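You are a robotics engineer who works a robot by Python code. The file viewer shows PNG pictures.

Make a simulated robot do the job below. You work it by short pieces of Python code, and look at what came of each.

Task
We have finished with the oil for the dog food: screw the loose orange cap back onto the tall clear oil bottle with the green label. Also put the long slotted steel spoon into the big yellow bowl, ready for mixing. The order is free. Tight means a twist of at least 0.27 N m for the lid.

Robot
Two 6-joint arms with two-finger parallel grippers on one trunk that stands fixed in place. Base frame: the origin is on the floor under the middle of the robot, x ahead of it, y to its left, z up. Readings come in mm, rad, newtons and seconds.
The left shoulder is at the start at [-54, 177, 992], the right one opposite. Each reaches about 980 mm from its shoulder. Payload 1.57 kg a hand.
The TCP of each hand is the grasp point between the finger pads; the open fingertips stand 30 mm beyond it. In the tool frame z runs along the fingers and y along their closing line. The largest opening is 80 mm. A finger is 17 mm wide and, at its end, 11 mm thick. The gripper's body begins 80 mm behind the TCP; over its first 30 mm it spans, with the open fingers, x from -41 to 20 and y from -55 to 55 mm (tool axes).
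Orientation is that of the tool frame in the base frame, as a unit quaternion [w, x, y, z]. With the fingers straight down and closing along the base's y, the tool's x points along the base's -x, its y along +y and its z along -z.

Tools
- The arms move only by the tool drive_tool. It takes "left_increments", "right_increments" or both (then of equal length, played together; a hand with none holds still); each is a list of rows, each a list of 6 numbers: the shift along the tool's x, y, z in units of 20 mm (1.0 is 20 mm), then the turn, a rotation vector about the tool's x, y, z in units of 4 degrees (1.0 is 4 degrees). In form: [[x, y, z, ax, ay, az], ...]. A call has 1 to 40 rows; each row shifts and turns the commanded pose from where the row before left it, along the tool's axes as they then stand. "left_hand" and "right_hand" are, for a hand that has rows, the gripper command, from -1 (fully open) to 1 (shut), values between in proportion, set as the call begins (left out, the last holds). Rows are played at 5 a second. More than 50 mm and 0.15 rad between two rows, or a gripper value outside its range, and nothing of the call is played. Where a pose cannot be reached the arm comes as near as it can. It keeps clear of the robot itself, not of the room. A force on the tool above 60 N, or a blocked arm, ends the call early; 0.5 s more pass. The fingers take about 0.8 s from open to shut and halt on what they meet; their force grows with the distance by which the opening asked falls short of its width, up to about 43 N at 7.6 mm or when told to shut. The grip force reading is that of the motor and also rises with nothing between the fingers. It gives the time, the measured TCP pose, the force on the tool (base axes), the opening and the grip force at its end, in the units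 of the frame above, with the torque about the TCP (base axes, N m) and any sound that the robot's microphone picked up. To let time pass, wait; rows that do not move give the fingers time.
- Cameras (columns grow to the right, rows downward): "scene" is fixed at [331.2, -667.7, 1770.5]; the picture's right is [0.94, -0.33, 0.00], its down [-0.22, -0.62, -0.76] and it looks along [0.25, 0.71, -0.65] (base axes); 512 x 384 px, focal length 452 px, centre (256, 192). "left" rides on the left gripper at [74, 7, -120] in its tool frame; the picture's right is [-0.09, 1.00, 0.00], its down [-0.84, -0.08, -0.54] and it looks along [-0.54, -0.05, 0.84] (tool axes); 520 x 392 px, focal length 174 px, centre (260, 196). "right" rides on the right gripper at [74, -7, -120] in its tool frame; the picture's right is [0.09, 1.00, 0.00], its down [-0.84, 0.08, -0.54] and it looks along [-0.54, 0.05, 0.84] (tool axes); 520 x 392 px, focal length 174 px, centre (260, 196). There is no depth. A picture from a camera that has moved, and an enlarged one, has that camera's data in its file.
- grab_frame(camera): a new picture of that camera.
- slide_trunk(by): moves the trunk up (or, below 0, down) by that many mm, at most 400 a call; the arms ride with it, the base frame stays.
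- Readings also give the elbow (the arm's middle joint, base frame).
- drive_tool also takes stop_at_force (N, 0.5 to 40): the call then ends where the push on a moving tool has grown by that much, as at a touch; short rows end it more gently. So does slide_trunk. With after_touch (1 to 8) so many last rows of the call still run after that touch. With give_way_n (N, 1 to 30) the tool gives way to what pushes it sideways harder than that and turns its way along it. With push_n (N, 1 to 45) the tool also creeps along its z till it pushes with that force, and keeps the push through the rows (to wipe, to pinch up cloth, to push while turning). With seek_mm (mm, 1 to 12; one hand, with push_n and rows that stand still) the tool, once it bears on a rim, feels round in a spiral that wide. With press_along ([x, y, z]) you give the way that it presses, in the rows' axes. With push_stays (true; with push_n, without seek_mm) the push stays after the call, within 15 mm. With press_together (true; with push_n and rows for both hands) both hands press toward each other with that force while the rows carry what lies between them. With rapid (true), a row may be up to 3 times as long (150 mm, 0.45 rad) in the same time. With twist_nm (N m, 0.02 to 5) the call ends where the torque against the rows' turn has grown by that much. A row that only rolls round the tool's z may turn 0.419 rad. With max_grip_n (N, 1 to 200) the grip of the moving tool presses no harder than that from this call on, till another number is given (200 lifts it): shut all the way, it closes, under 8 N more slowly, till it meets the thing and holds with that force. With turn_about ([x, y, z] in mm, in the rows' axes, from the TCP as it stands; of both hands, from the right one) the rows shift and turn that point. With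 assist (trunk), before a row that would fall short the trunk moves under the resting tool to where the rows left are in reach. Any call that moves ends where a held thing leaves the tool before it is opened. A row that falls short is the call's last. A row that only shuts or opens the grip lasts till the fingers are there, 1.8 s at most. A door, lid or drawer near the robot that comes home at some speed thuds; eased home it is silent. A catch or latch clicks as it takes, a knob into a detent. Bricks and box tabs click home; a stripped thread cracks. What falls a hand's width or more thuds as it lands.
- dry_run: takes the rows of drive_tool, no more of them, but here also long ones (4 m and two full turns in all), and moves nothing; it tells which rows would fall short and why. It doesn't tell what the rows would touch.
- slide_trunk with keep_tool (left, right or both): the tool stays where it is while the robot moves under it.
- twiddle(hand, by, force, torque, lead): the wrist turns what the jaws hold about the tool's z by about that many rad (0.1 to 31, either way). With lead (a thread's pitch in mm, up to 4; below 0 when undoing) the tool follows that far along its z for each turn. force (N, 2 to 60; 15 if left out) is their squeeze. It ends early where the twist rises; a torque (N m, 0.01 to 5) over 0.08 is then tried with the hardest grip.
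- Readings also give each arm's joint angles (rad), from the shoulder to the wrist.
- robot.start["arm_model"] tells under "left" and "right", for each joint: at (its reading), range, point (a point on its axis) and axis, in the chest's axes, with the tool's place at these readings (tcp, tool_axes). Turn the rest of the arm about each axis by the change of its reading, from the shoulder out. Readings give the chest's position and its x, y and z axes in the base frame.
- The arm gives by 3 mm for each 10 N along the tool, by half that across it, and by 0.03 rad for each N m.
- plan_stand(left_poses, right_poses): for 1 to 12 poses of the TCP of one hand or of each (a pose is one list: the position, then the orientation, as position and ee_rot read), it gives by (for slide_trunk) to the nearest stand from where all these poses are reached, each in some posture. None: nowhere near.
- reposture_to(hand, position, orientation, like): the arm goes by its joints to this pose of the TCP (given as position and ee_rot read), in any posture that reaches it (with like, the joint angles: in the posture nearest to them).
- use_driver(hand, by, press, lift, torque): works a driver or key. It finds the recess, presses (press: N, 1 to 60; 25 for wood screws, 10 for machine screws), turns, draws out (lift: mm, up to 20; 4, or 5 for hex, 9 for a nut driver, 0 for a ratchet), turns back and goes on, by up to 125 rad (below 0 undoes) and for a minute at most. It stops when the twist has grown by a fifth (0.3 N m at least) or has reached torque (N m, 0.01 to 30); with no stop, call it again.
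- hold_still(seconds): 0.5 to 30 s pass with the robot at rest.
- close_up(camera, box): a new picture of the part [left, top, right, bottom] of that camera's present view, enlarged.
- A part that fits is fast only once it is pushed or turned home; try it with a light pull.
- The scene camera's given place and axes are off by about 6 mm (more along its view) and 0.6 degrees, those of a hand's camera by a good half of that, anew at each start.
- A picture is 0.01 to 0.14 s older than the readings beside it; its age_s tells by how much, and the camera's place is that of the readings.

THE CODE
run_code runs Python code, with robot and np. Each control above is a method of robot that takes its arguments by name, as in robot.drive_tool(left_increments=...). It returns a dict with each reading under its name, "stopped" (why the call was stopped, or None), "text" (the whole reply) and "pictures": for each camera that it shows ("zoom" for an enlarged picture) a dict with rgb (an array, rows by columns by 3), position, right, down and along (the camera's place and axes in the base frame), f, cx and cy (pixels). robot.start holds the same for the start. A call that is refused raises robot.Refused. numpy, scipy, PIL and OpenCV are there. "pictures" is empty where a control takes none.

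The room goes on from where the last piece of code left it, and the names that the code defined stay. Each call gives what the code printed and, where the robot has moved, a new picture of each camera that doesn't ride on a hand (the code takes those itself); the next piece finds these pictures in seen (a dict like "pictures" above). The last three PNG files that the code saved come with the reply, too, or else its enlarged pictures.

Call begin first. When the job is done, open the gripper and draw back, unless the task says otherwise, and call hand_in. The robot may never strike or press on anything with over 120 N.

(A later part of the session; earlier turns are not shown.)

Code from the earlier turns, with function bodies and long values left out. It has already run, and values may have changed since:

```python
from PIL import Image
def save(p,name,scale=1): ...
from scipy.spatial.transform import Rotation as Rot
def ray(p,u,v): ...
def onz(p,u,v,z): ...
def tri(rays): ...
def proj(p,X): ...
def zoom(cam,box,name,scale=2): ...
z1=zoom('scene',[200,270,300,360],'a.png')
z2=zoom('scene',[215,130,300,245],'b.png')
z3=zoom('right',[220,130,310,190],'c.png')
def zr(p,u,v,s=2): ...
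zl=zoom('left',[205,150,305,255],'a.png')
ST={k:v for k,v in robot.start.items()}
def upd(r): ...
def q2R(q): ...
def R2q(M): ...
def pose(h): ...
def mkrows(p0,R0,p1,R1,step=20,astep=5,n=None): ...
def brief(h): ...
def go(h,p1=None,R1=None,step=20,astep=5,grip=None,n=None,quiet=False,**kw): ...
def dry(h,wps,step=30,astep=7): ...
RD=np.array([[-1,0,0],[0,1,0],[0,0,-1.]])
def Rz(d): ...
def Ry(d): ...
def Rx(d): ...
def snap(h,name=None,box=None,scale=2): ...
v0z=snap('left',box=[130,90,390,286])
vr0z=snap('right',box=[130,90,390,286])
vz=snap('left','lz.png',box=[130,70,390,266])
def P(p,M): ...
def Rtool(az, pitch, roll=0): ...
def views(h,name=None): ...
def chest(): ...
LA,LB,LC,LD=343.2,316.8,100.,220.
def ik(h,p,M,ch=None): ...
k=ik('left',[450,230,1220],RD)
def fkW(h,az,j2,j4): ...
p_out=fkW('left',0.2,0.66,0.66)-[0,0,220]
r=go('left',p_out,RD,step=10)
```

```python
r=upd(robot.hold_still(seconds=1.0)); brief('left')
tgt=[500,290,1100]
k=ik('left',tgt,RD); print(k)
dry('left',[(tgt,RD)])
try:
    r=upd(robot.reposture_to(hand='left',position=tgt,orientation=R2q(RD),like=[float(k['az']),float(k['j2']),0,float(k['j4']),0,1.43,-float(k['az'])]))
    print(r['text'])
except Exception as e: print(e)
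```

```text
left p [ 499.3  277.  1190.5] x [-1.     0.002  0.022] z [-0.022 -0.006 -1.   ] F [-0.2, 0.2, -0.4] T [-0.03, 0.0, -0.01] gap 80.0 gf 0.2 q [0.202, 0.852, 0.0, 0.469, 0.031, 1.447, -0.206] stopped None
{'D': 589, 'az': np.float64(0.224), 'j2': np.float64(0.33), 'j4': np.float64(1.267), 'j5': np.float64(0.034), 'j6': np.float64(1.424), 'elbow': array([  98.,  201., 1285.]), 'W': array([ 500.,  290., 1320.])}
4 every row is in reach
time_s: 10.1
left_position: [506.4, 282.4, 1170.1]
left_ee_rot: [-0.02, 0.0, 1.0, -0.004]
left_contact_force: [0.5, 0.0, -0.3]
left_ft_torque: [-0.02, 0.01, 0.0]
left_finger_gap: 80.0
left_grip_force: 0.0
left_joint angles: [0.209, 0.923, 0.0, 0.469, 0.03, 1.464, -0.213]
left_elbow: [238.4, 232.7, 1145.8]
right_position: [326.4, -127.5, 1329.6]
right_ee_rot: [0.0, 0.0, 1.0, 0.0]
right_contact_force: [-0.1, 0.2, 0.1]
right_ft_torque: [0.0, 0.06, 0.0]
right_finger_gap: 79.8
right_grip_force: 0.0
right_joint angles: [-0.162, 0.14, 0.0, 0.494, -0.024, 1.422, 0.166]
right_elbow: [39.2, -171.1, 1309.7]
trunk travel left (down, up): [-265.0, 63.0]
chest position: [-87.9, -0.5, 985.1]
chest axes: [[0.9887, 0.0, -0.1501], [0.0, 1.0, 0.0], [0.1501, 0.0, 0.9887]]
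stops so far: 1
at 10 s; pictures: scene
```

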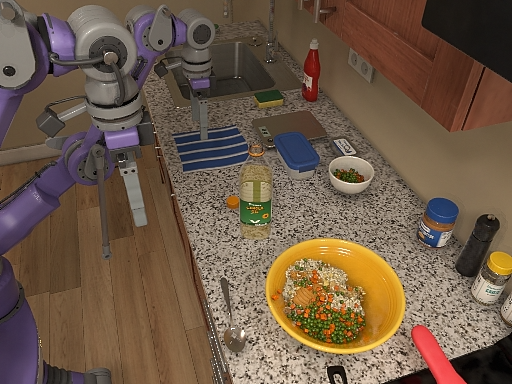

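```python
for dz in (20,40,60,80,100,120,140):
    r=robot.dry_run(left_increments=[[0,0,-dz/20,0,0,0]])
    print(dz,r['text'],'| D if cmd',ik('left',np.array([500,290,1100+dz]),RD)['D'],'D if measured',ik('left',pose('left')[0]+[0,0,dz],RD)['D'])
```

```text
20 every row is in reach | D if cmd 601 D if measured 651
40 every row is in reach | D if cmd 614 D if measured 665
60 every row is in reach | D if cmd 627 D if measured 679
80 every row is in reach | D if cmd 640 D if measured 693
100 every row is in reach | D if cmd 654 D if measured 708
120 left hand would fall short: row 1 (row 1: the arm can't take that pose from this posture; short by 10.0 mm and 0.0 rad; the last pose is in reach with the trunk moved by 50.0 mm; with assist the robot looks for a place from which the rows are in reach) | D if cmd 668 D if measured 723
140 left hand would fall short: row 1 (row 1: the arm can't take that pose from this posture; short by 29.0 mm and 0.0 rad; the last pose is in reach with the trunk moved by 50.0 mm; with assist the robot looks for a place from which the rows are in reach) | D if cmd 682 D if measured 738
at 10 s; pictures: scene
```

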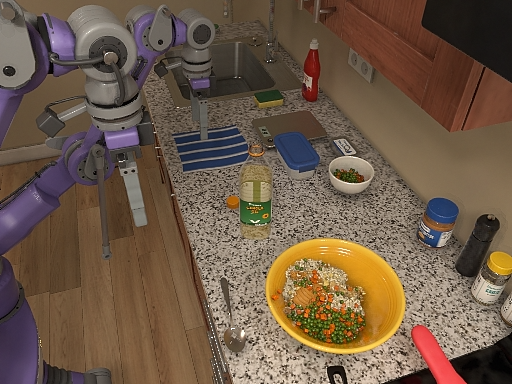

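```python
CMD={'left':(np.array([500,290,1100.]),RD.copy()),'right':(np.array([326.2,-128,1328.8]),RD.copy())}
def apply_rows(p,M,rows):
    p=np.array(p,float);M=M.copy()
    for w in rows:
        p=p+M@np.array(w[:3])*20; M=M@Rot.from_rotvec(np.radians(np.array(w[3:])*4)).as_matrix()
    return p,M
def extra(r):
    keep=[l for l in r['text'].split('\n') if not l.startswith(('time_s','left_','right_','chest','trunk travel','left joints allow','right joints allow'))]
    if keep: print('  >>',' | '.join(keep))
    return keep
def drive(h,rows,grip=None,quiet=False,**kw):
    a={h+'_increments':rows}
    if grip is not None:a[h+'_hand']=grip
    r=upd(robot.drive_tool(**a,**kw))
    pc,Mc=apply_rows(*CMD[h],rows)
    ex=extra(r)
    if r['stopped'] or 'out of reach' in r['text'] or kw.get('push_n') or kw.get('give_way_n') or kw.get('turn_about'):
        CMD[h]=pose(h); r['cut']=True
    else:
        CMD[h]=(pc,Mc); r['cut']=False
    e=pose(h)[0]-CMD[h][0]
    if not quiet or r['cut']: brief(h)
    if np.linalg.norm(e)>2.5: print('   measured - cmd',e.round(1))
    return r
def go(h,p1=None,R1=None,step=20,astep=5,grip=None,n=None,quiet=False,**kw):
    p0,R0_=CMD[h]
    if p1 is None:p1=p0
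    if R1 is None:R1=R0_
    rows=mkrows(p0,R0_,p1,R1,step,astep,n)
    while rows:
        r=drive(h,rows[:40],grip,quiet,**kw);rows=rows[40:]
        if r['cut']: break
    return r
def dry(h,wps,step=30,astep=7):
    p0,R0_=CMD[h];rows=[]
    for p1,R1 in wps:
        rows+=mkrows(p0,R0_,p1,R1,step,astep);p0,R0_=np.array(p1,float),R1
        print('   ',np.round(p1),{k:(float(v) if np.ndim(v)==0 else v) for k,v in ik(h,p1,R1).items()})
    r=robot.dry_run(**{h+'_increments':rows}); print(len(rows),r['text']); return r
p_out=fkW('left',0.25,0.78,0.78)-[0,0,220]
print(p_out)
r=go('left',p_out,RD,step=10)
```

```text
[ 552.63739896  315.67651036 1142.44939265]
  >> stops so far: 1
left p [ 551.9  316.2 1144.3] x [-1.     0.002 -0.006] z [ 0.006 -0.002 -1.   ] F [-1.2, -0.3, 0.7] T [0.02, -0.11, 0.04] gap 80.0 gf 0.0 q [0.251, 1.045, 0.0, 0.564, 0.037, 1.436, -0.255] stopped None
at 14 s; pictures: scene
```

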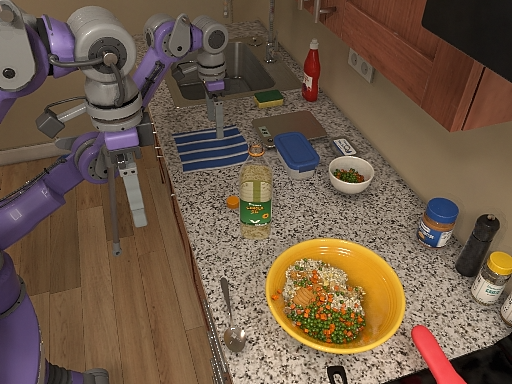

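```python
print(r['text'])
print(ik('left',*CMD['left']))
for a in (0.7,0.8,0.9): print(a,fkW('left',0.3,a,a)-[0,0,220])
```

```text
time_s: 14.4
left_position: [551.9, 316.2, 1144.3]
left_ee_rot: [0.003, 0.001, 1.0, -0.001]
left_contact_force: [-1.2, -0.3, 0.7]
left_ft_torque: [0.02, -0.11, 0.04]
left_finger_gap: 80.0
left_grip_force: 0.0
left_joint angles: [0.251, 1.045, 0.0, 0.564, 0.037, 1.436, -0.255]
left_elbow: [258.1, 250.0, 1133.3]
right_position: [324.4, -128.8, 1332.3]
right_ee_rot: [0.001, 0.0, 1.0, -0.001]
right_contact_force: [-0.5, 0.7, 0.0]
right_ft_torque: [-0.03, -0.09, 0.03]
right_finger_gap: 79.8
right_grip_force: 0.1
right_joint angles: [-0.161, 0.028, 0.0, 0.656, -0.023, 1.436, 0.162]
right_elbow: [5.7, -175.5, 1340.5]
left joints allow a turn about the tool's z of: [2.618, -3.142]
trunk travel left (down, up): [-286.0, 42.0]
chest position: [-81.2, 0.0, 1006.2]
chest axes: [[0.9913, -0.0001, -0.1315], [0.0001, 1.0, 0.0], [0.1315, 0.0, 0.9913]]
stops so far: 1
{'D': 640, 'az': np.float64(0.247), 'j2': np.float64(0.587), 'j4': np.float64(1.075), 'j5': np.float64(0.032), 'j6': np.float64(1.443), 'elbow': array([ 169.,  223., 1261.]), 'W': array([ 553.,  316., 1362.])}
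0.7 [ 512.31493453  331.74921504 1216.68200259]
0.8 [ 552.11705773  346.00976177 1166.03964877]
0.9 [ 586.83487062  358.87277075 1111.43712352]
at 14 s; pictures: none, as the robot has not moved
```

```python
def st(h):
    print('   chest',ST['chest position'],'j',ST[h+'_joint angles'][1],ST[h+'_joint angles'][3],'D',ik(h,*CMD[h])['D'])
r=go('left',[565,325,1170],RD,step=10); st('left')
```

```text
>> left hand out of reach, approached as far as the arm can: row 4 (row 4: the arm is stretched; short by 5.0 mm and 0.0 rad) | stops so far: 1
left p [ 566.   323.6 1162.2] x [-1.     0.     0.002] z [-0.002  0.    -1.   ] F [0.4, 0.1, 0.9] T [-0.03, 0.04, 0.02] gap 80.0 gf 0.0 q [0.257, 1.018, 0.0, 0.625, 0.03, 1.456, -0.258] stopped None
   chest [-71.3, -0.4, 1019.5] j 1.018 0.625 D 648
at 16 s; pictures: scene
```

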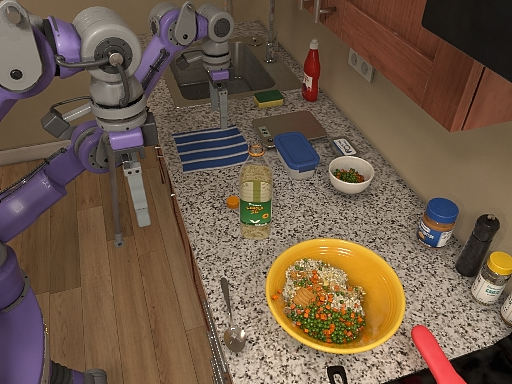

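```python
for i in range(3):
    p=CMD['left'][0]+np.array([4,4,13.])
    r=go('left',p,RD,n=1); st('left'); print(ST['trunk travel left (down, up)'])
    j=ST['left_joint angles']
    if j[1]<j[3]: break
```

```text
>> stops so far: 1
left p [ 565.9  327.7 1178.2] x [-1.    -0.002 -0.   ] z [ 0.  0. -1.] F [0.1, 0.2, 0.2] T [0.0, 0.02, -0.02] gap 80.0 gf 0.0 q [0.264, 0.841, 0.0, 0.784, 0.03, 1.456, -0.265] stopped None
   measured - cmd [-4.1  0.1  3. ]
   chest [-73.4, -0.4, 1018.9] j 0.841 0.784 D 661
[-296.0, 32.0]
  >> left hand out of reach, approached as far as the arm can: row 1 (row 1: the arm is stretched; short by 12.0 mm and 0.0 rad) | stops so far: 1
left p [ 565.8  327.6 1179.8] x [-1.    -0.002 -0.002] z [ 0.002  0.002 -1.   ] F [-0.1, -0.7, 0.5] T [0.0, 0.0, -0.01] gap 80.0 gf 0.1 q [0.265, 0.813, 0.0, 0.812, 0.031, 1.454, -0.267] stopped None
   chest [-73.5, -0.4, 1018.9] j 0.813 0.812 D 660
[-296.0, 32.0]
  >> left hand out of reach, approached as far as the arm can: row 1 (row 1: the arm is stretched; short by 15.0 mm and 0.0 rad) | stops so far: 1
left p [ 565.8  327.6 1179.9] x [-1.    -0.002 -0.002] z [ 0.002  0.002 -1.   ] F [0.1, -0.1, 0.1] T [-0.02, 0.01, 0.0] gap 80.0 gf 0.1 q [0.265, 0.813, 0.0, 0.812, 0.031, 1.454, -0.267] stopped None
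   chest [-73.5, -0.4, 1018.9] j 0.813 0.812 D 660
[-296.0, 32.0]
at 19 s; pictures: scene
```

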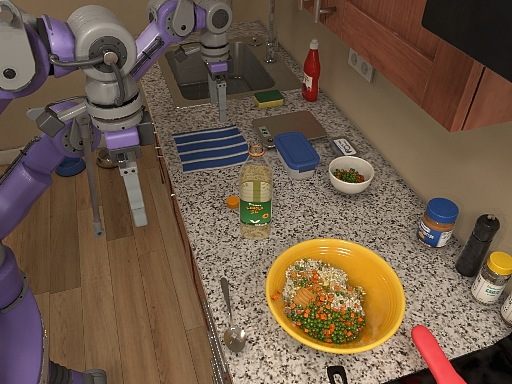

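```python
def repost(h,tgt,M,like=None):
    kw=dict(hand=h,position=[float(x) for x in tgt],orientation=R2q(M))
    if like is not None: kw['like']=[float(x) for x in like]
    r=upd(robot.reposture_to(**kw)); CMD[h]=(np.array(tgt,float),M.copy()); extra(r); brief(h)
    print('   measured - cmd',(pose(h)[0]-CMD[h][0]).round(1)); return r
tgt=fkW('left',0.265,0.45,1.0)-[0,0,220]; print(tgt)
r=repost('left',tgt,RD,[0.265,0.45,0,1.0,0.03,1.454,-0.267]); st('left')
```

```text
[ 507.93437948  311.30803821 1212.56558946]
  >> stops so far: 1
left p [ 508.1  312.1 1213.1] x [-1.    -0.002 -0.   ] z [ 0.  0. -1.] F [0.2, 0.1, 0.4] T [0.03, -0.03, -0.01] gap 80.0 gf 0.1 q [0.265, 0.445, 0.0, 1.004, 0.03, 1.456, -0.267] stopped None
   measured - cmd [0.2 0.8 0.5]
   chest [-73.4, -0.1, 1019.2] j 0.445 1.004 D 635
at 20 s; pictures: scene
```

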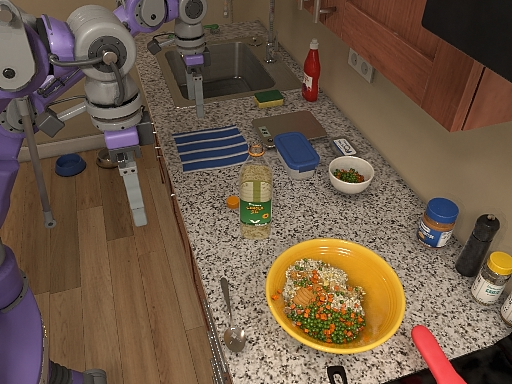

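```python
_go=go
def go(h,p1=None,R1=None,dmax=648,**kw):
    p=CMD[h][0] if p1 is None else p1; M=CMD[h][1] if R1 is None else R1
    for s in np.linspace(0.2,1,5):
        pp=CMD[h][0]*(1-s)+np.array(p,float)*s
        MM=CMD[h][1]@Rot.from_rotvec(s*Rot.from_matrix(CMD[h][1].T@M).as_rotvec()).as_matrix()
        k=ik(h,pp,MM)
        if k['D']>dmax or k['j4']<0.52: raise RuntimeError(f'reach {pp} {k}')
    return _go(h,p1,R1,**kw)
def views(h,name=None):
    upd(robot.hold_still(seconds=0.6))
    a=snap(h); b=snap(h,name,box=[130,70,390,266]); return a,b
A0=views('left')
go('left',[480,260,1130],RD); A1=views('left','a.png')
go('left',[480,125,1170],RD); A2=views('left','b.png')
go('left',[490,190,1070],Rz(-25)@RD); A3=views('left','c.png')
```

```text
>> stops so far: 1
left p [ 478.3  259.1 1130.8] x [-1.    -0.002 -0.   ] z [-0.     0.002 -1.   ] F [-0.4, 0.8, 0.1] T [-0.01, -0.01, 0.02] gap 80.0 gf 0.1 q [0.171, 0.218, 0.0, 1.384, 0.019, 1.452, -0.171] stopped None
  >> stops so far: 1
left p [ 479.7  123.2 1169.5] x [-1.    -0.002 -0.   ] z [-0.     0.002 -1.   ] F [0.0, 0.1, -0.3] T [0.01, 0.02, -0.01] gap 80.0 gf 0.1 q [-0.11, 0.239, 0.0, 1.206, -0.016, 1.443, 0.112] stopped None
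  >> stops so far: 1
left p [ 491.7  190.8 1068.4] x [-0.904  0.427 -0.002] z [ 0.002  0.002 -1.   ] F [0.5, 0.4, -0.3] T [0.01, -0.01, 0.01] gap 80.0 gf 0.1 q [0.026, 0.241, 0.0, 1.478, 0.002, 1.433, -0.466] stopped None
at 28 s; pictures: scene, a.png, b.png, c.png
```

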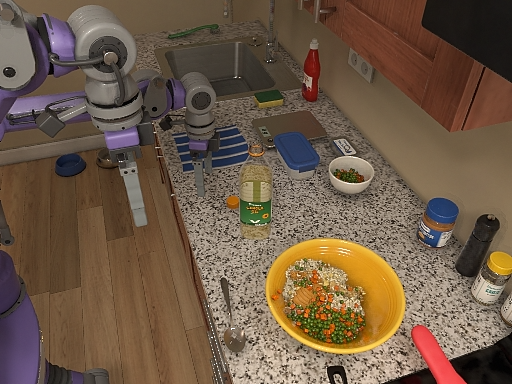

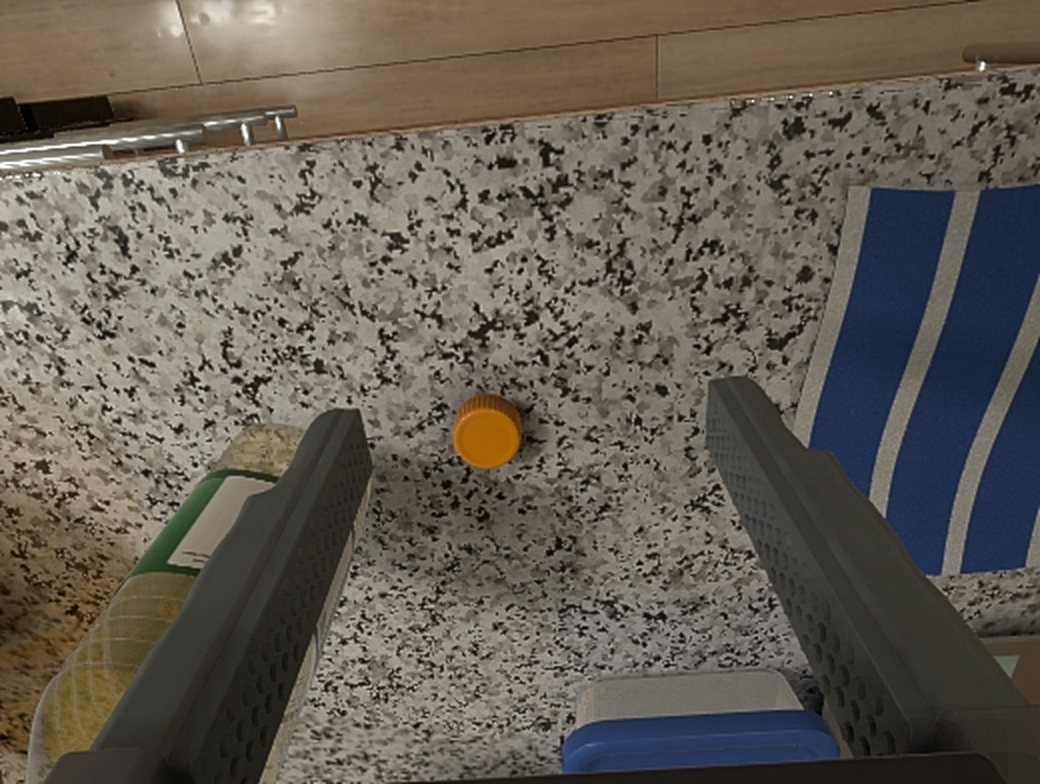

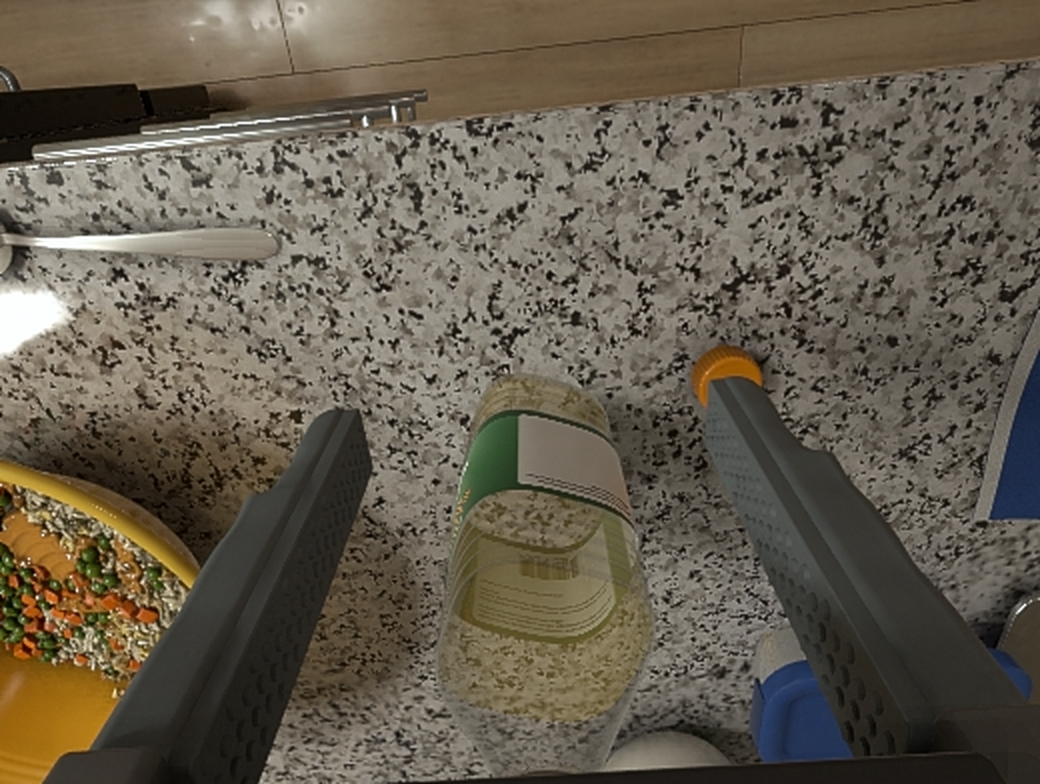

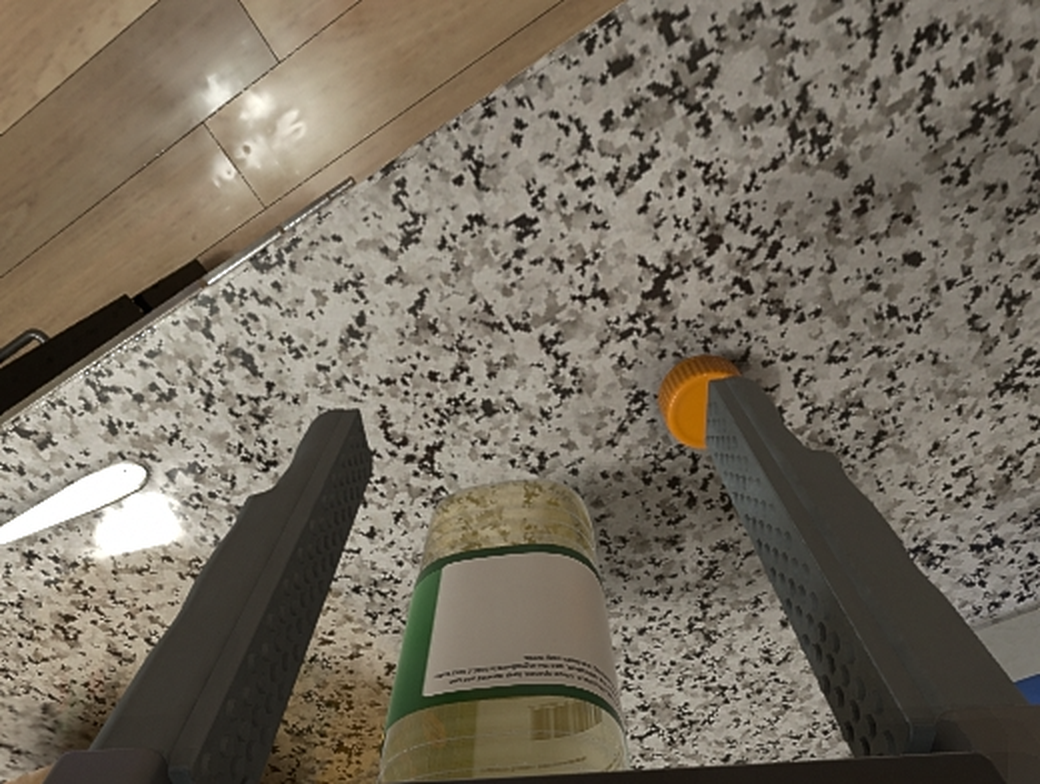

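```python
import cv2
from scipy.optimize import least_squares
def projN(p,X):
    B=np.array([p['right'],p['down'],p['along']]).T
    c=np.linalg.solve(B,(np.asarray(X,float)-np.array(p['position'])).T).T
    return np.stack([p['cx']+p['f']*c[:,0]/c[:,2],p['cy']+p['f']*c[:,1]/c[:,2]],1),c[:,2]
def onzN(p,uv,z):
    d=np.array(p['along'])[None]+np.outer((uv[:,0]-p['cx'])/p['f'],p['right'])+np.outer((uv[:,1]-p['cy'])/p['f'],p['down'])
    o=np.array(p['position']); return o+d*((z-o[2])/d[:,2])[:,None]
# pixel convention: continuous coords, pixel i has its centre at i+0.5
def rect(p,z,x0,x1,y0,y1,res=1.0):
    xs=np.arange(x1,x0,-res); ys=np.arange(y1,y0,-res)
    X,Y=np.meshgrid(xs,ys,indexing='ij')
    uv,dep=projN(p,np.stack([X.ravel(),Y.ravel(),np.full(X.size,z)],1))
    uv[dep<=0]=-100
    m=(uv-0.5).reshape(X.shape+(2,)).astype(np.float32)
    return cv2.remap(np.asarray(p['rgb']).astype(np.uint8),m[...,0],m[...,1],cv2.INTER_CUBIC)
sift=cv2.SIFT_create(4000)
BOX=(425,800,-250,480)
def feats(p,z=908):
    if 'kp' not in p:
        im=rect(p,z,*BOX,res=0.8); g=cv2.cvtColor(im,cv2.COLOR_RGB2GRAY)
        kp,de=sift.detectAndCompute(g,None)
        pts=np.array([k.pt for k in kp]); W=np.stack([BOX[1]-pts[:,1]*0.8,BOX[3]-pts[:,0]*0.8,np.full(len(pts),z)],1)
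        p['kp']=projN(p,W)[0];p['kw']=W;p['de']=de
    return p['kp'],p['kw'],p['de']
def match(a,b):
    ka,wa,da=feats(a);kb,wb,db=feats(b)
    ms=cv2.BFMatcher().knnMatch(da,db,k=2)
    g=[(m.queryIdx,m.trainIdx) for m,n in ms if m.distance<0.75*n.distance and np.linalg.norm(wa[m.queryIdx]-wb[m.trainIdx])<25]
    if len(g)<15: return None
    g=np.array(g); H,inl=cv2.findHomography(wa[g[:,0],:2],wb[g[:,1],:2],cv2.RANSAC,0.8)
    if H is None: return None
    g=g[inl.ravel()>0]
    if len(g)<15: return None
    if len(g)>120: g=g[np.random.RandomState(0).choice(len(g),120,replace=False)]
    return ka[g[:,0]],kb[g[:,1]]
CORR={'left':np.zeros(6),'right':np.zeros(6),'scene':np.zeros(6)}
def corr(p,c=None,d=None):
    c=CORR[p['cam']] if c is None else c
    if d is not None: c=c+d
    B=np.array([p['right'],p['down'],p['along']]).T
    U,_,Vt=np.linalg.svd(B);B=U@Vt
    B2=B@Rot.from_rotvec(np.radians(c[3:])).as_matrix()
    q=dict(p);q['position']=np.array(p['position'])+B@c[:3];q['right'],q['down'],q['along']=B2.T
    return q
MC={}
def calib(vs):
    global ZC
    prs=[]
    for i in range(len(vs)):
        for j in range(i+1,len(vs)):
            key=(vs[i]['id'],vs[j]['id'])
            if key not in MC: MC[key]=match(vs[i],vs[j])
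            if MC[key] is not None: prs.append((i,j)+MC[key])
    print('pairs',len(prs),[(i,j,len(a)) for i,j,a,b in prs][:60])
    cams=['left','right','scene']
    def f(x):
        cs={c:x[1+6*i:7+6*i] for i,c in enumerate(cams)}
        dv=x[19:].reshape(-1,6)
        q=[corr(v,cs[v['cam']],dv[i]) for i,v in enumerate(vs)]
        res=[((onzN(q[i],a,x[0])-onzN(q[j],b,x[0]))[:,:2]/1.0).ravel() for i,j,a,b in prs]
        res+=[cs['left']/[2.5,2.5,2.5,.3,.3,.3],cs['right']/[2.5,2.5,2.5,.3,.3,.3],cs['scene']/[6,6,10,.6,.6,.6]]
        res+=[(dv[i]/([.5,.5,.5,.08,.08,.08] if v['cam']!='scene' else [.01,.01,.01,.001,.001,.001])) for i,v in enumerate(vs)]
        return np.concatenate(res)
    x0=np.zeros(19+6*len(vs));x0[0]=908
    s=least_squares(f,x0,x_scale='jac')
    x=s.x;ZC=x[0]
    sd=np.sqrt(np.diag(np.linalg.inv(s.jac.T@s.jac)))
    print('zc',x[0].round(1),'+-',sd[0].round(1),'rms',np.sqrt(np.mean(s.fun**2)).round(2))
    for i,c in enumerate(cams): CORR[c]=x[1+6*i:7+6*i].copy(); print(c,CORR[c].round(2),'+-',sd[1+6*i:7+6*i].round(2))
    for i,v in enumerate(vs): v['dv']=x[19+6*i:25+6*i]
    print('dv',np.round([v['dv'] for v in vs],2))
def C(p): return corr(p,None,p.get('dv'))
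SZ1=snap('scene',box=[170,160,330,280]); SZ2=snap('scene',box=[190,250,350,370])
CV=[v0z,vz,A0[1],A1[1],A2[1],A3[1],vr0z,SZ1,SZ2]
calib(CV)
```

```text
pairs 36 [(0, 1, 120), (0, 2, 120), (0, 3, 120), (0, 4, 120), (0, 5, 120), (0, 6, 120), (0, 7, 120), (0, 8, 120), (1, 2, 120), (1, 3, 120), (1, 4, 120), (1, 5, 120), (1, 6, 120), (1, 7, 120), (1, 8, 120), (2, 3, 120), (2, 4, 120), (2, 5, 120), (2, 6, 89), (2, 7, 120), (2, 8, 120), (3, 4, 120), (3, 5, 120), (3, 6, 88), (3, 7, 120), (3, 8, 120), (4, 5, 120), (4, 6, 117), (4, 7, 120), (4, 8, 120), (5, 6, 120), (5, 7, 120), (5, 8, 120), (6, 7, 120), (6, 8, 120), (7, 8, 120)]
zc 912.8 +- 2.0 rms 0.21
left [-4.24  0.78 -1.73  0.23 -0.02 -0.35] +- [1.12 1.33 1.6  0.05 0.08 0.12]
right [ 0.17  1.56  2.95 -0.18 -0.24  0.35] +- [1.29 1.44 1.63 0.09 0.11 0.13]
scene [ 3.17 -1.51  9.96 -0.32 -0.43 -0.72] +- [2.09 1.71 2.21 0.03 0.1  0.09]
dv [[-0.5  -0.07  0.28  0.04 -0.04  0.05]
 [ 0.45 -0.15  0.26  0.02  0.02 -0.14]
 [ 0.07  0.44  0.29 -0.07 -0.03  0.07]
 [ 0.91 -0.37  0.32  0.02  0.13 -0.03]
 [-0.74 -0.15 -0.32  0.04 -0.04  0.05]
 [-0.36  0.33 -0.9  -0.02 -0.04 -0.02]
 [ 0.01  0.06  0.12 -0.01 -0.02  0.03]
 [ 0.   -0.    0.    0.    0.   -0.  ]
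 [-0.    0.   -0.   -0.   -0.   -0.  ]]
at 28 s; pictures: 086_zoom.png, 087_zoom.png
```

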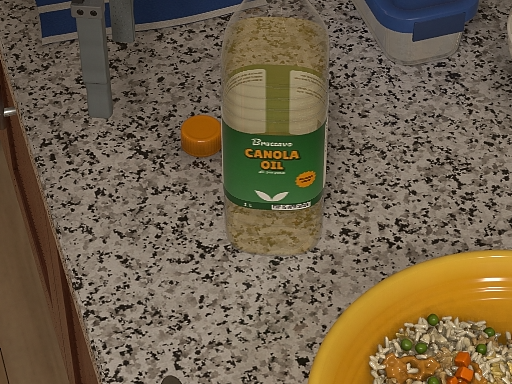

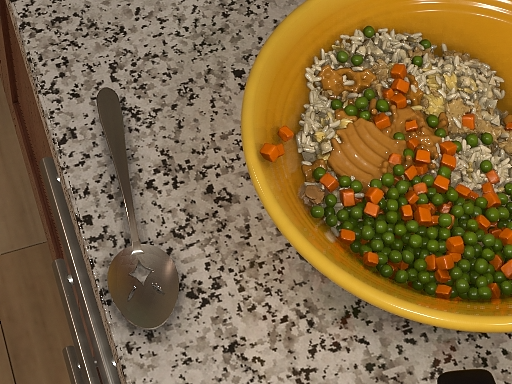

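```python
zl=dict(zl);zl['cam']='left';zl['dv']=v0z['dv']
z2=dict(z2);z2['cam']='scene'; z1=dict(z1);z1['cam']='scene'; z3=dict(z3);z3['cam']='right';z3['dv']=vr0z['dv']
def T2(*obs): 
    x,e=tri([ray(C(p),u/2,v/2) for p,u,v in obs]); print(x.round(1),np.round(e,1)); return x
a=T2((zl,371,273),(A2[1],519,484),(A3[1],422,697))
b=T2((zl,390,186),(A2[1],519,415),(A3[1],441,568))
print('cap top'); cap=T2((zl,694,143),(A1[1],488,437),(z2,347,464),(vz,587,381))
print('mouth'); mouth=T2((zl,352,684),(z2,503,93),(vz,392,671))
print('ring'); ring=T2((zl,360,640),(z2,503,138),(vz,396,649))
from PIL import ImageDraw
def grid(im,x0,x1,y0,y1,res,stepmm=10):
    im=Image.fromarray(im);d=ImageDraw.Draw(im)
    for x in range(int(np.ceil(x0/stepmm))*stepmm,x1,stepmm):
        r_=(x1-x)/res; d.line([(0,r_),(12,r_)],fill=(0,0,255)); d.text((14,r_-5),str(x),fill=(0,0,255))
        for y in range(int(np.ceil(y0/stepmm))*stepmm,y1,stepmm):
            c_=(y1-y)/res; d.ellipse([c_-1,r_-1,c_+1,r_+1],fill=(255,0,0))
    for y in range(int(np.ceil(y0/stepmm))*stepmm,y1,stepmm):
        c_=(y1-y)/res; d.text((c_-8,2),str(y),fill=(0,0,255))
    return im
bx=(545,675,65,195)
ims=[grid(rect(C(p),a[2]+3,*bx,res=0.25),*bx,0.25) for p in (zl,A2[1],A3[1],z2)]
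W=Image.new('RGB',(1040,1040))
for i,im in enumerate(ims): W.paste(im,((i%2)*520,(i//2)*520))
W.save('a.png')
```

```text
[ 555.4  114.1 1042.6] [0.3 0.3 0.3]
[554.8 113.6 977.6] [0.2 0.1 0.1]
cap top
[568.9 230.2 931.1] [0.8 0.9 1.5 0.8]
mouth
[ 598.3  120.2 1182.9] [0.7 2.1 1.4]
ring
[ 599.1  119.4 1166.3] [0.5 0.7 0.6]
at 28 s; pictures: a.png
```

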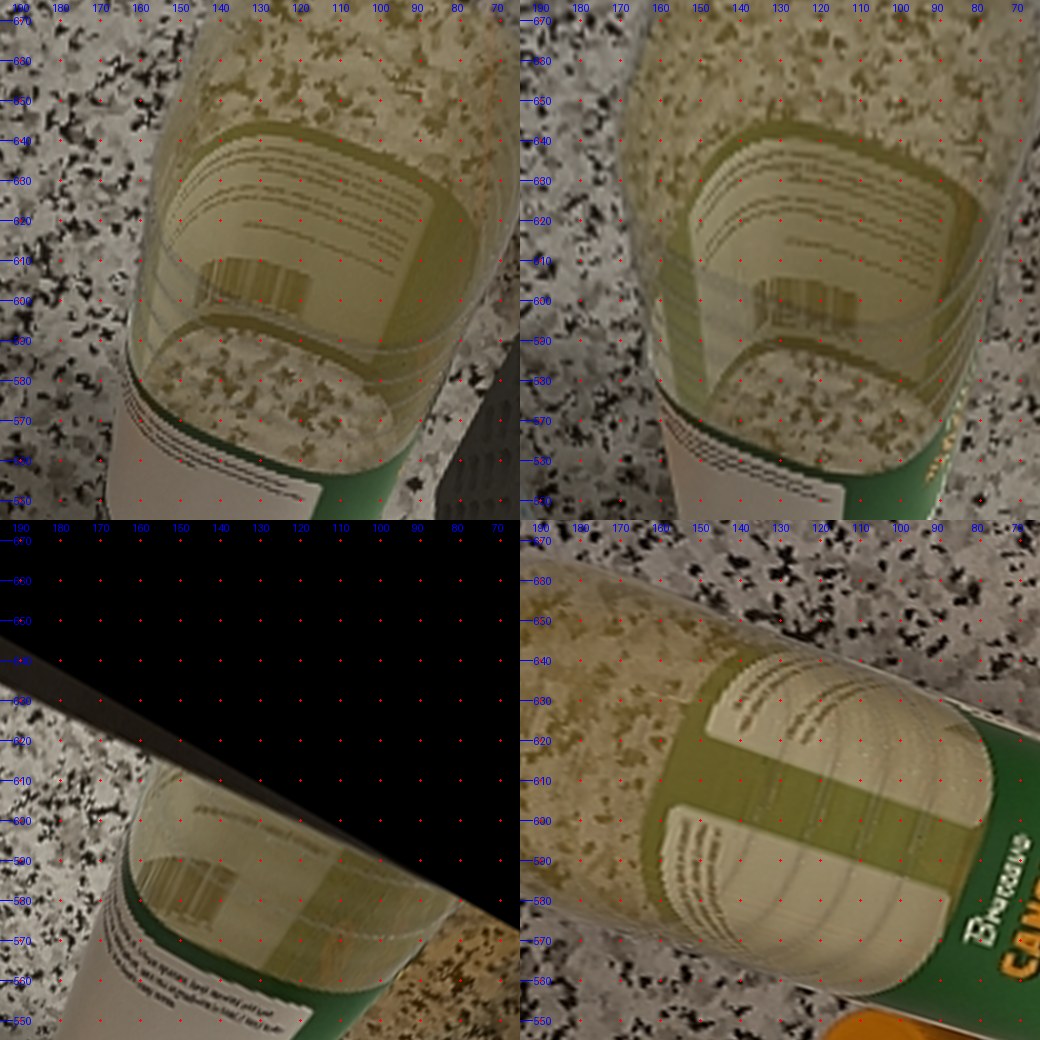

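```python
def RxR(a): return Rot.from_rotvec([a,0,0]).as_matrix()
def RyR(a): return Rot.from_rotvec([0,a,0]).as_matrix()
def RzR(a): return Rot.from_rotvec([0,0,a]).as_matrix()
def ikq(h,p,M,flip=False):
    k=ik(h,p,M); c,Cm=chest()
    W=np.array(p,float)-M[:,2]*LD
    w=Cm.T@(W-c)-np.array([30,176.6 if h=='left' else -176.6,0]); az=np.arctan2(w[1],w[0])
    N=RzR(-az)@Cm.T@M; z=N[:,2]
    j6=np.arccos(z[0]); a5=np.arctan2(z[1],-z[2])
    if flip: j6=-j6; a5=a5-np.pi*np.sign(a5)
    Q=(RxR(a5)@RyR(np.pi/2+j6)).T@N; a7=np.arctan2(Q[1,0],Q[0,0])
    return W,az,np.array([a5,j6,a7])
def wristpath(h,p1,M1,n,flip=False,flip0=False):
    W0,az0,a0=ikq(h,*CMD[h],flip0); W1,az1,a1=ikq(h,p1,M1,flip); c,Cm=chest(); out=[]
    print('wrist angles',a0.round(2),'->',a1.round(2))
    for s in np.linspace(0,1,n+1)[1:]:
        W=W0*(1-s)+W1*s; a=a0*(1-s)+a1*s
        w=Cm.T@(W-c)-np.array([30,176.6 if h=='left' else -176.6,0]); az=np.arctan2(w[1],w[0])
        M=Cm@RzR(az)@RxR(a[0])@RyR(np.pi/2+a[1])@RzR(a[2])
        U,_,Vt=np.linalg.svd(M);M=U@Vt
        out.append((W+M[:,2]*LD,M))
    out[-1]=(np.array(p1,float),M1)
    return out
def path_rows(h,wps,step=25,astep=7):
    p0,M0=CMD[h];rows=[]
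    for p,M in wps:
        rows+=mkrows(p0,M0,p,M,step,astep);p0,M0=np.array(p,float),M
    return rows
go('left',[470,320,1120],RD)
BOT=np.array([599.,120])
def side(c,az,back,z,pitch=0): 
    M=Rtool(az,pitch); return np.array([c[0],c[1],z])-M[:,2]*back,M
pv,Mv=side(BOT,50,170,1150)
wp=wristpath('right',pv,Mv,28)
for p,M in wp[::3]: print(p.round(0),M[:,2].round(2),M[:,0].round(2),ik('right',p,M)['D'],ik('right',p,M)['j4'])
rows=path_rows('right',wp); print(len(rows)); print(robot.dry_run(right_increments=rows)['text'])
```

```text
>> stops so far: 1
left p [ 471.1  321.2 1122. ] x [-1.     0.004 -0.004] z [ 0.004 -0.004 -1.   ] F [-0.3, -0.4, -0.3] T [-0.01, 0.0, -0.02] gap 80.0 gf 0.1 q [0.298, 0.248, 0.0, 1.321, 0.045, 1.436, -0.305] stopped None
   measured - cmd [1.1 1.2 2. ]
wrist angles [-0.02  1.44  0.17] -> [1.68 0.88 1.39]
[ 329. -116. 1315.] [ 0.01  0.06 -1.  ] [-1.    0.06 -0.01] 619 0.709
[ 340.  -82. 1279.] [ 0.05  0.24 -0.97] [-0.97  0.24  0.01] 582 0.887
[ 354.  -51. 1249.] [ 0.1   0.41 -0.91] [-0.91  0.41  0.08] 546 1.039
[ 370.  -25. 1227.] [ 0.16  0.55 -0.82] [-0.81  0.54  0.2 ] 511 1.18
[ 389.   -4. 1209.] [ 0.24  0.67 -0.7 ] [-0.69  0.62  0.36] 478 1.316
[ 408.   10. 1196.] [ 0.32  0.76 -0.57] [-0.55  0.64  0.54] 446 1.451
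[ 429.   16. 1184.] [ 0.4   0.81 -0.43] [-0.4   0.57  0.71] 416 1.587
[ 450.   15. 1174.] [ 0.48  0.83 -0.28] [-0.26  0.44  0.86] 388 1.727
[ 470.    6. 1163.] [ 0.57  0.81 -0.13] [-0.12  0.24  0.96] 364 1.871
[ 490.  -10. 1150.] [0.64 0.77 0.  ] [0. 0. 1.] 344 2.02
28
every row is in reach
at 30 s; pictures: scene
```

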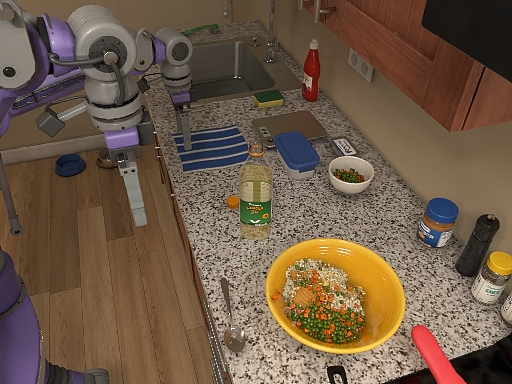

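```python
r=drive('right',rows)
upd(robot.hold_still(seconds=0.6))
B0=snap('right','a.png')
def around(h,X,half,name,scale=2):
    full=snap(h); u,v=proj(C(full),X)
    Wd,Ht=(512,384) if h=='scene' else (520,392)
    hw=half; hh=half*Ht/Wd
    u=min(max(u,hw),Wd-hw); v=min(max(v,hh),Ht-hh)
    return snap(h,name,box=[u-hw,v-hh,u+hw,v+hh],scale=scale)
B1=around('right',[599,120,1145],55,'b.png')
B2=snap('right',box=[130,20,390,216])
```

```text
>> stops so far: 1
right p [ 489.9  -11.6 1149. ] x [ 0.003 -0.     1.   ] z [ 0.644  0.765 -0.002] F [-0.3, 0.5, 0.0] T [-0.04, 0.01, 0.0] gap 79.8 gf 0.2 q [0.007, -0.031, 0.0, 2.019, 1.682, 0.888, 1.398] stopped None
at 36 s; pictures: scene, a.png, b.png
```

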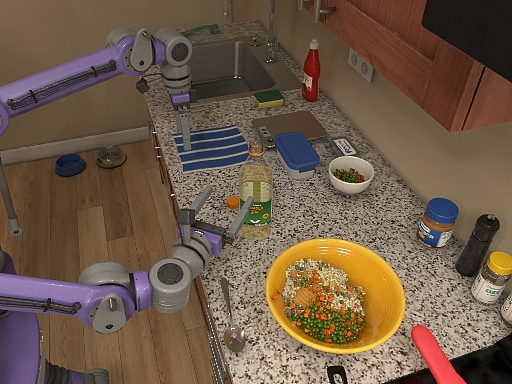

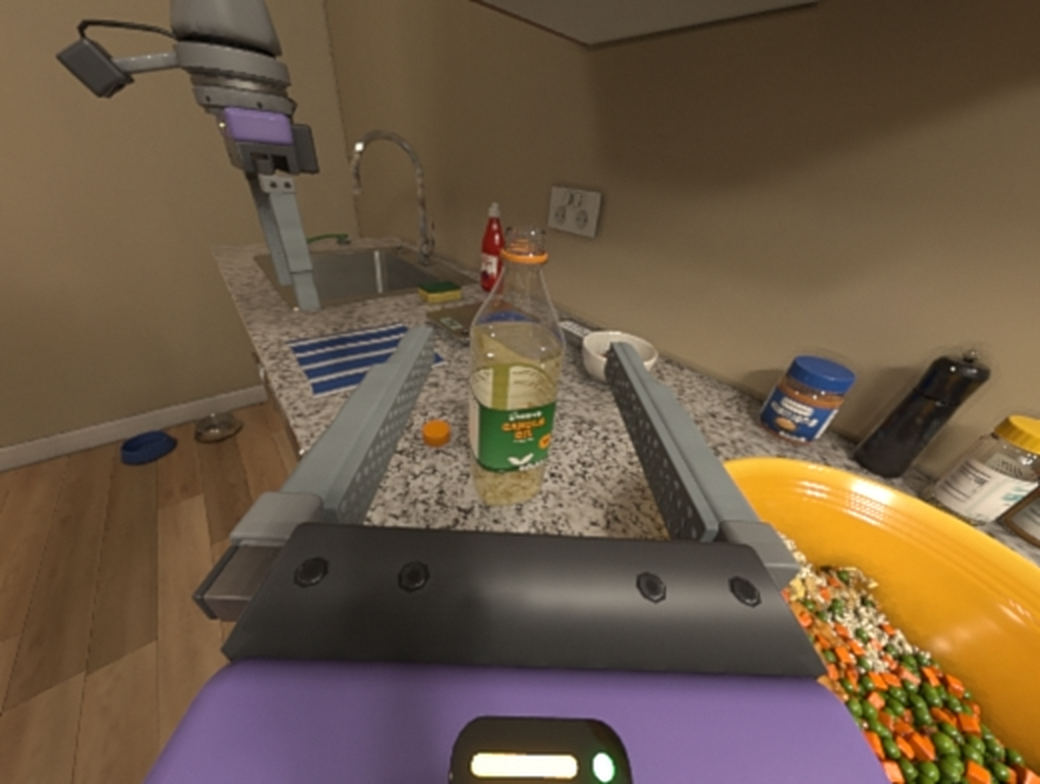

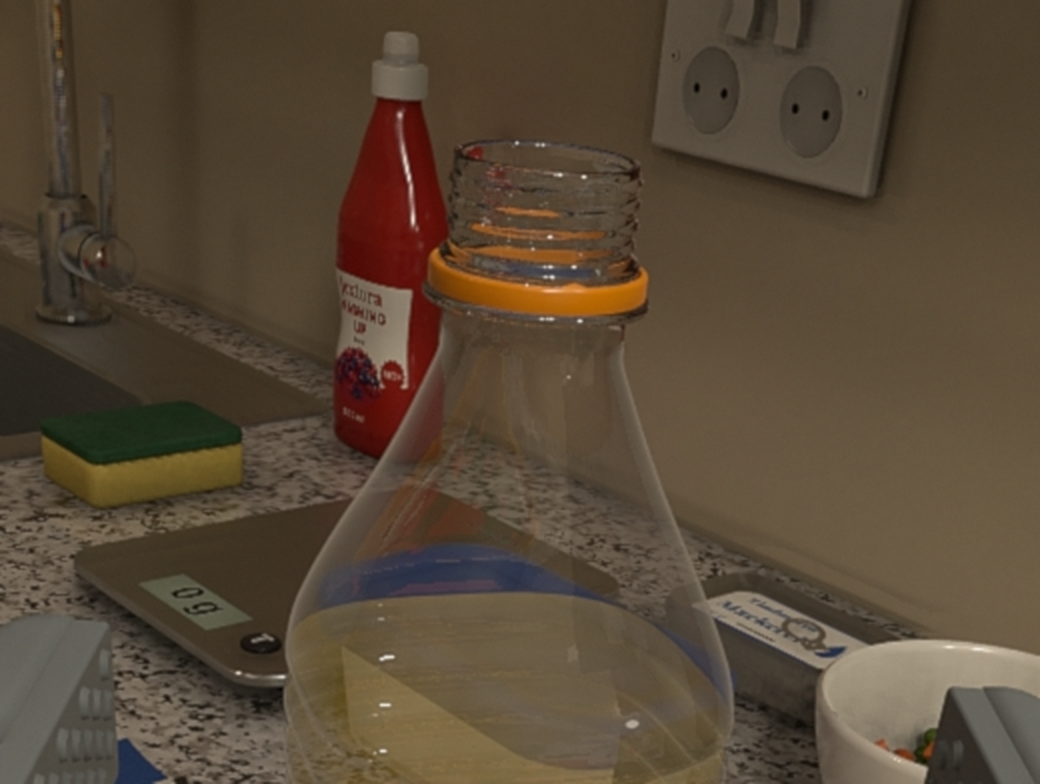

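```python
def vrect(p,c,s0,s1,z0,z1,res,step=10,az=None):
    o=np.array(p['position']); d=np.array([c[0]-o[0],c[1]-o[1]]);d/=np.linalg.norm(d)
    if az is not None: d=np.array([np.cos(np.radians(az)),np.sin(np.radians(az))])
    t=np.array([d[1],-d[0]])
    zs=np.arange(z1,z0,-res);ss=np.arange(s0,s1,res)
    Z,S=np.meshgrid(zs,ss,indexing='ij')
    X=np.stack([c[0]+S.ravel()*t[0],c[1]+S.ravel()*t[1],Z.ravel()],1)
    uv,dep=projN(p,X);m=(uv-0.5).reshape(Z.shape+(2,)).astype(np.float32)
    im=Image.fromarray(cv2.remap(np.asarray(p['rgb']).astype(np.uint8),m[...,0],m[...,1],cv2.INTER_CUBIC));dr=ImageDraw.Draw(im)
    for z in range(int(np.ceil(z0/step))*step,int(z1),step):
        r_=(z1-z)/res; dr.text((2,r_-5),str(z),fill=(0,255,255))
        for s in range(int(np.ceil(s0/step))*step,int(s1),step):
            c_=(s-s0)/res; dr.ellipse([c_-1.5,r_-1.5,c_+1.5,r_+1.5],fill=(0,255,0) if s==0 else (255,0,0))
    for s in range(int(np.ceil(s0/step))*step,int(s1),step): dr.text(((s-s0)/res-6,2),str(s),fill=(0,255,255))
    print('right dir',t.round(3))
    return im
CV+= [B2]
calib(CV)
B1['dv']=B2['dv']; zl['dv']=v0z['dv']; z3['dv']=vr0z['dv']
vrect(C(B1),BOT,-55,55,1085,1195,0.11,5).save('a.png')
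mouth=T2((zl,352,684),(z2,503,93),(vz,392,671),(B1,548,158))
ring=T2((zl,360,640),(z2,503,138),(vz,396,649),(B1,539,281))
```

```text
pairs 40 [(0, 1, 120), (0, 2, 120), (0, 3, 120), (0, 4, 120), (0, 5, 120), (0, 6, 120), (0, 7, 120), (0, 8, 120), (0, 9, 17), (1, 2, 120), (1, 3, 120), (1, 4, 120), (1, 5, 120), (1, 6, 120), (1, 7, 120), (1, 8, 120), (2, 3, 120), (2, 4, 120), (2, 5, 120), (2, 6, 89), (2, 7, 120), (2, 8, 120), (2, 9, 15), (3, 4, 120), (3, 5, 120), (3, 6, 88), (3, 7, 120), (3, 8, 120), (4, 5, 120), (4, 6, 117), (4, 7, 120), (4, 8, 120), (5, 6, 120), (5, 7, 120), (5, 8, 120), (6, 7, 120), (6, 8, 120), (6, 9, 43), (7, 8, 120), (7, 9, 18)]
zc 911.4 +- 1.2 rms 0.22
left [-4.27 -0.11 -0.75  0.24 -0.08 -0.25] +- [0.82 0.65 1.23 0.05 0.06 0.08]
right [ 0.55  0.03  3.42 -0.17 -0.32  0.45] +- [0.73 0.58 1.3  0.07 0.07 0.09]
scene [ 1.3  -0.12 10.18 -0.32 -0.34 -0.64] +- [1.56 0.85 1.84 0.03 0.07 0.06]
dv [[-0.42 -0.11  0.22  0.04 -0.04  0.05]
 [ 0.51 -0.17  0.22  0.02  0.02 -0.14]
 [ 0.04  0.57  0.38 -0.07 -0.03  0.07]
 [ 0.93 -0.34  0.38  0.02  0.13 -0.03]
 [-0.77 -0.29 -0.4   0.04 -0.04  0.05]
 [-0.47  0.33 -0.84 -0.03 -0.05 -0.02]
 [-0.    0.09  0.17 -0.02 -0.    0.02]
 [ 0.   -0.    0.    0.    0.   -0.  ]
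 [-0.    0.   -0.   -0.   -0.   -0.  ]
 [ 0.02 -0.08 -0.03  0.01 -0.02  0.01]]
right dir [ 0.751 -0.66 ]
[ 598.1  119.5 1182.1] [1.3 1.7 2.  1.7]
[ 598.9  118.9 1164.7] [0.5 0.7 0.6 0.4]
at 36 s; pictures: a.png
```

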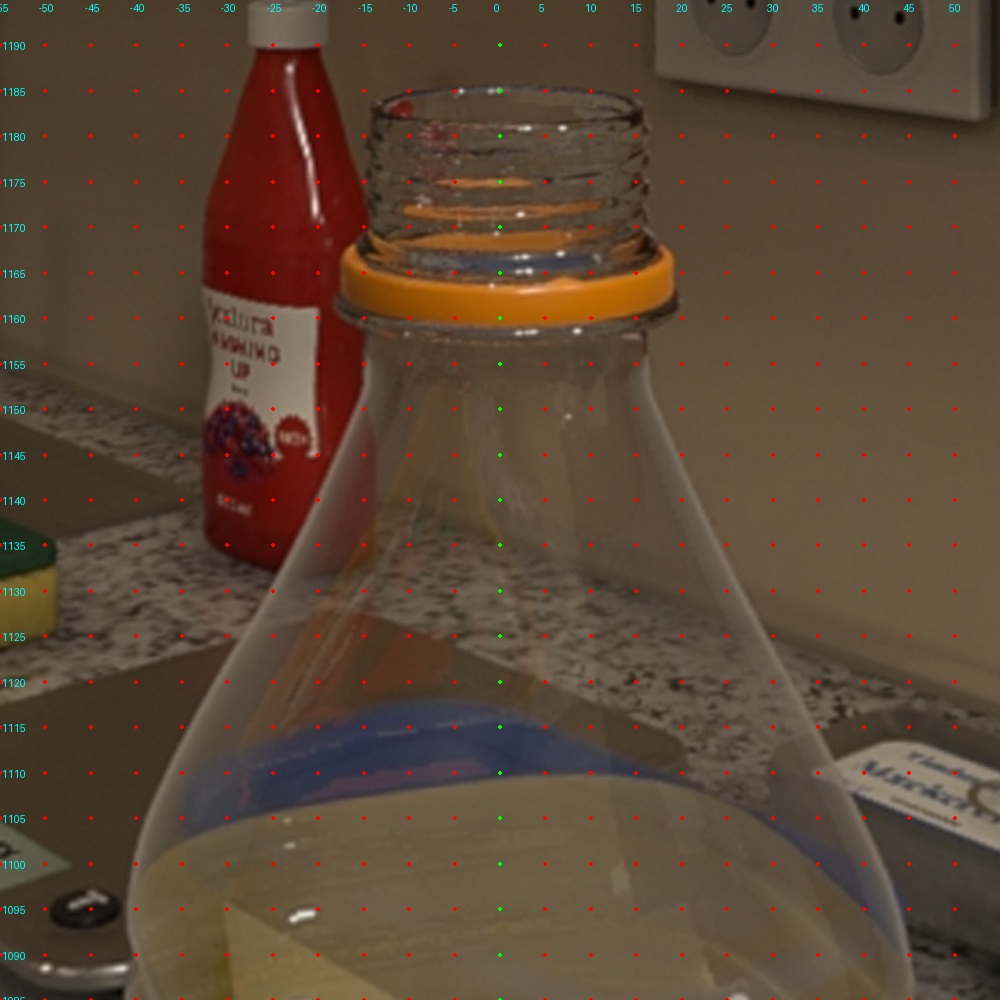

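```python
BOT=np.array([599.5,119.0])
def extra(r):
    keep=[l for l in r['text'].split('\n') if not l.startswith(('time_s','left_','right_','chest','trunk travel','left joints allow','right joints allow','stops so far'))]
    if keep: print('  >>',' | '.join(keep))
    return keep
go('right',*side(BOT,50,70,1167),step=15)
go('right',*side(BOT,50,0,1167),step=10,stop_at_force=6)
upd(robot.hold_still(seconds=0.6)); brief('right')
B3=snap('right','a.png',box=[160,110,360,260])
around('scene',[599,120,1150],50,'b.png')
```

```text
right p [ 553.4   66.4 1166.6] x [0.001 0.001 1.   ] z [ 0.645  0.764 -0.001] F [0.5, -0.4, 0.8] T [0.0, -0.03, 0.02] gap 79.8 gf 0.1 q [-0.168, 0.131, 0.0, 1.925, 1.7, 0.714, 1.368] stopped None
right p [ 599.1  119.  1168.2] x [0.003 0.001 1.   ] z [ 0.643  0.766 -0.003] F [0.2, 0.4, 1.1] T [-0.02, -0.04, 0.01] gap 79.8 gf 0.1 q [-0.258, 0.279, 0.0, 1.864, 1.716, 0.625, 1.349] stopped None
right p [ 598.6  119.2 1168.7] x [0.004 0.002 1.   ] z [ 0.642  0.767 -0.004] F [-0.1, 0.0, 0.9] T [0.01, 0.01, -0.02] gap 79.8 gf 0.1 q [-0.257, 0.279, 0.0, 1.864, 1.716, 0.625, 1.349] stopped None
at 42 s; pictures: scene, a.png, b.png
```

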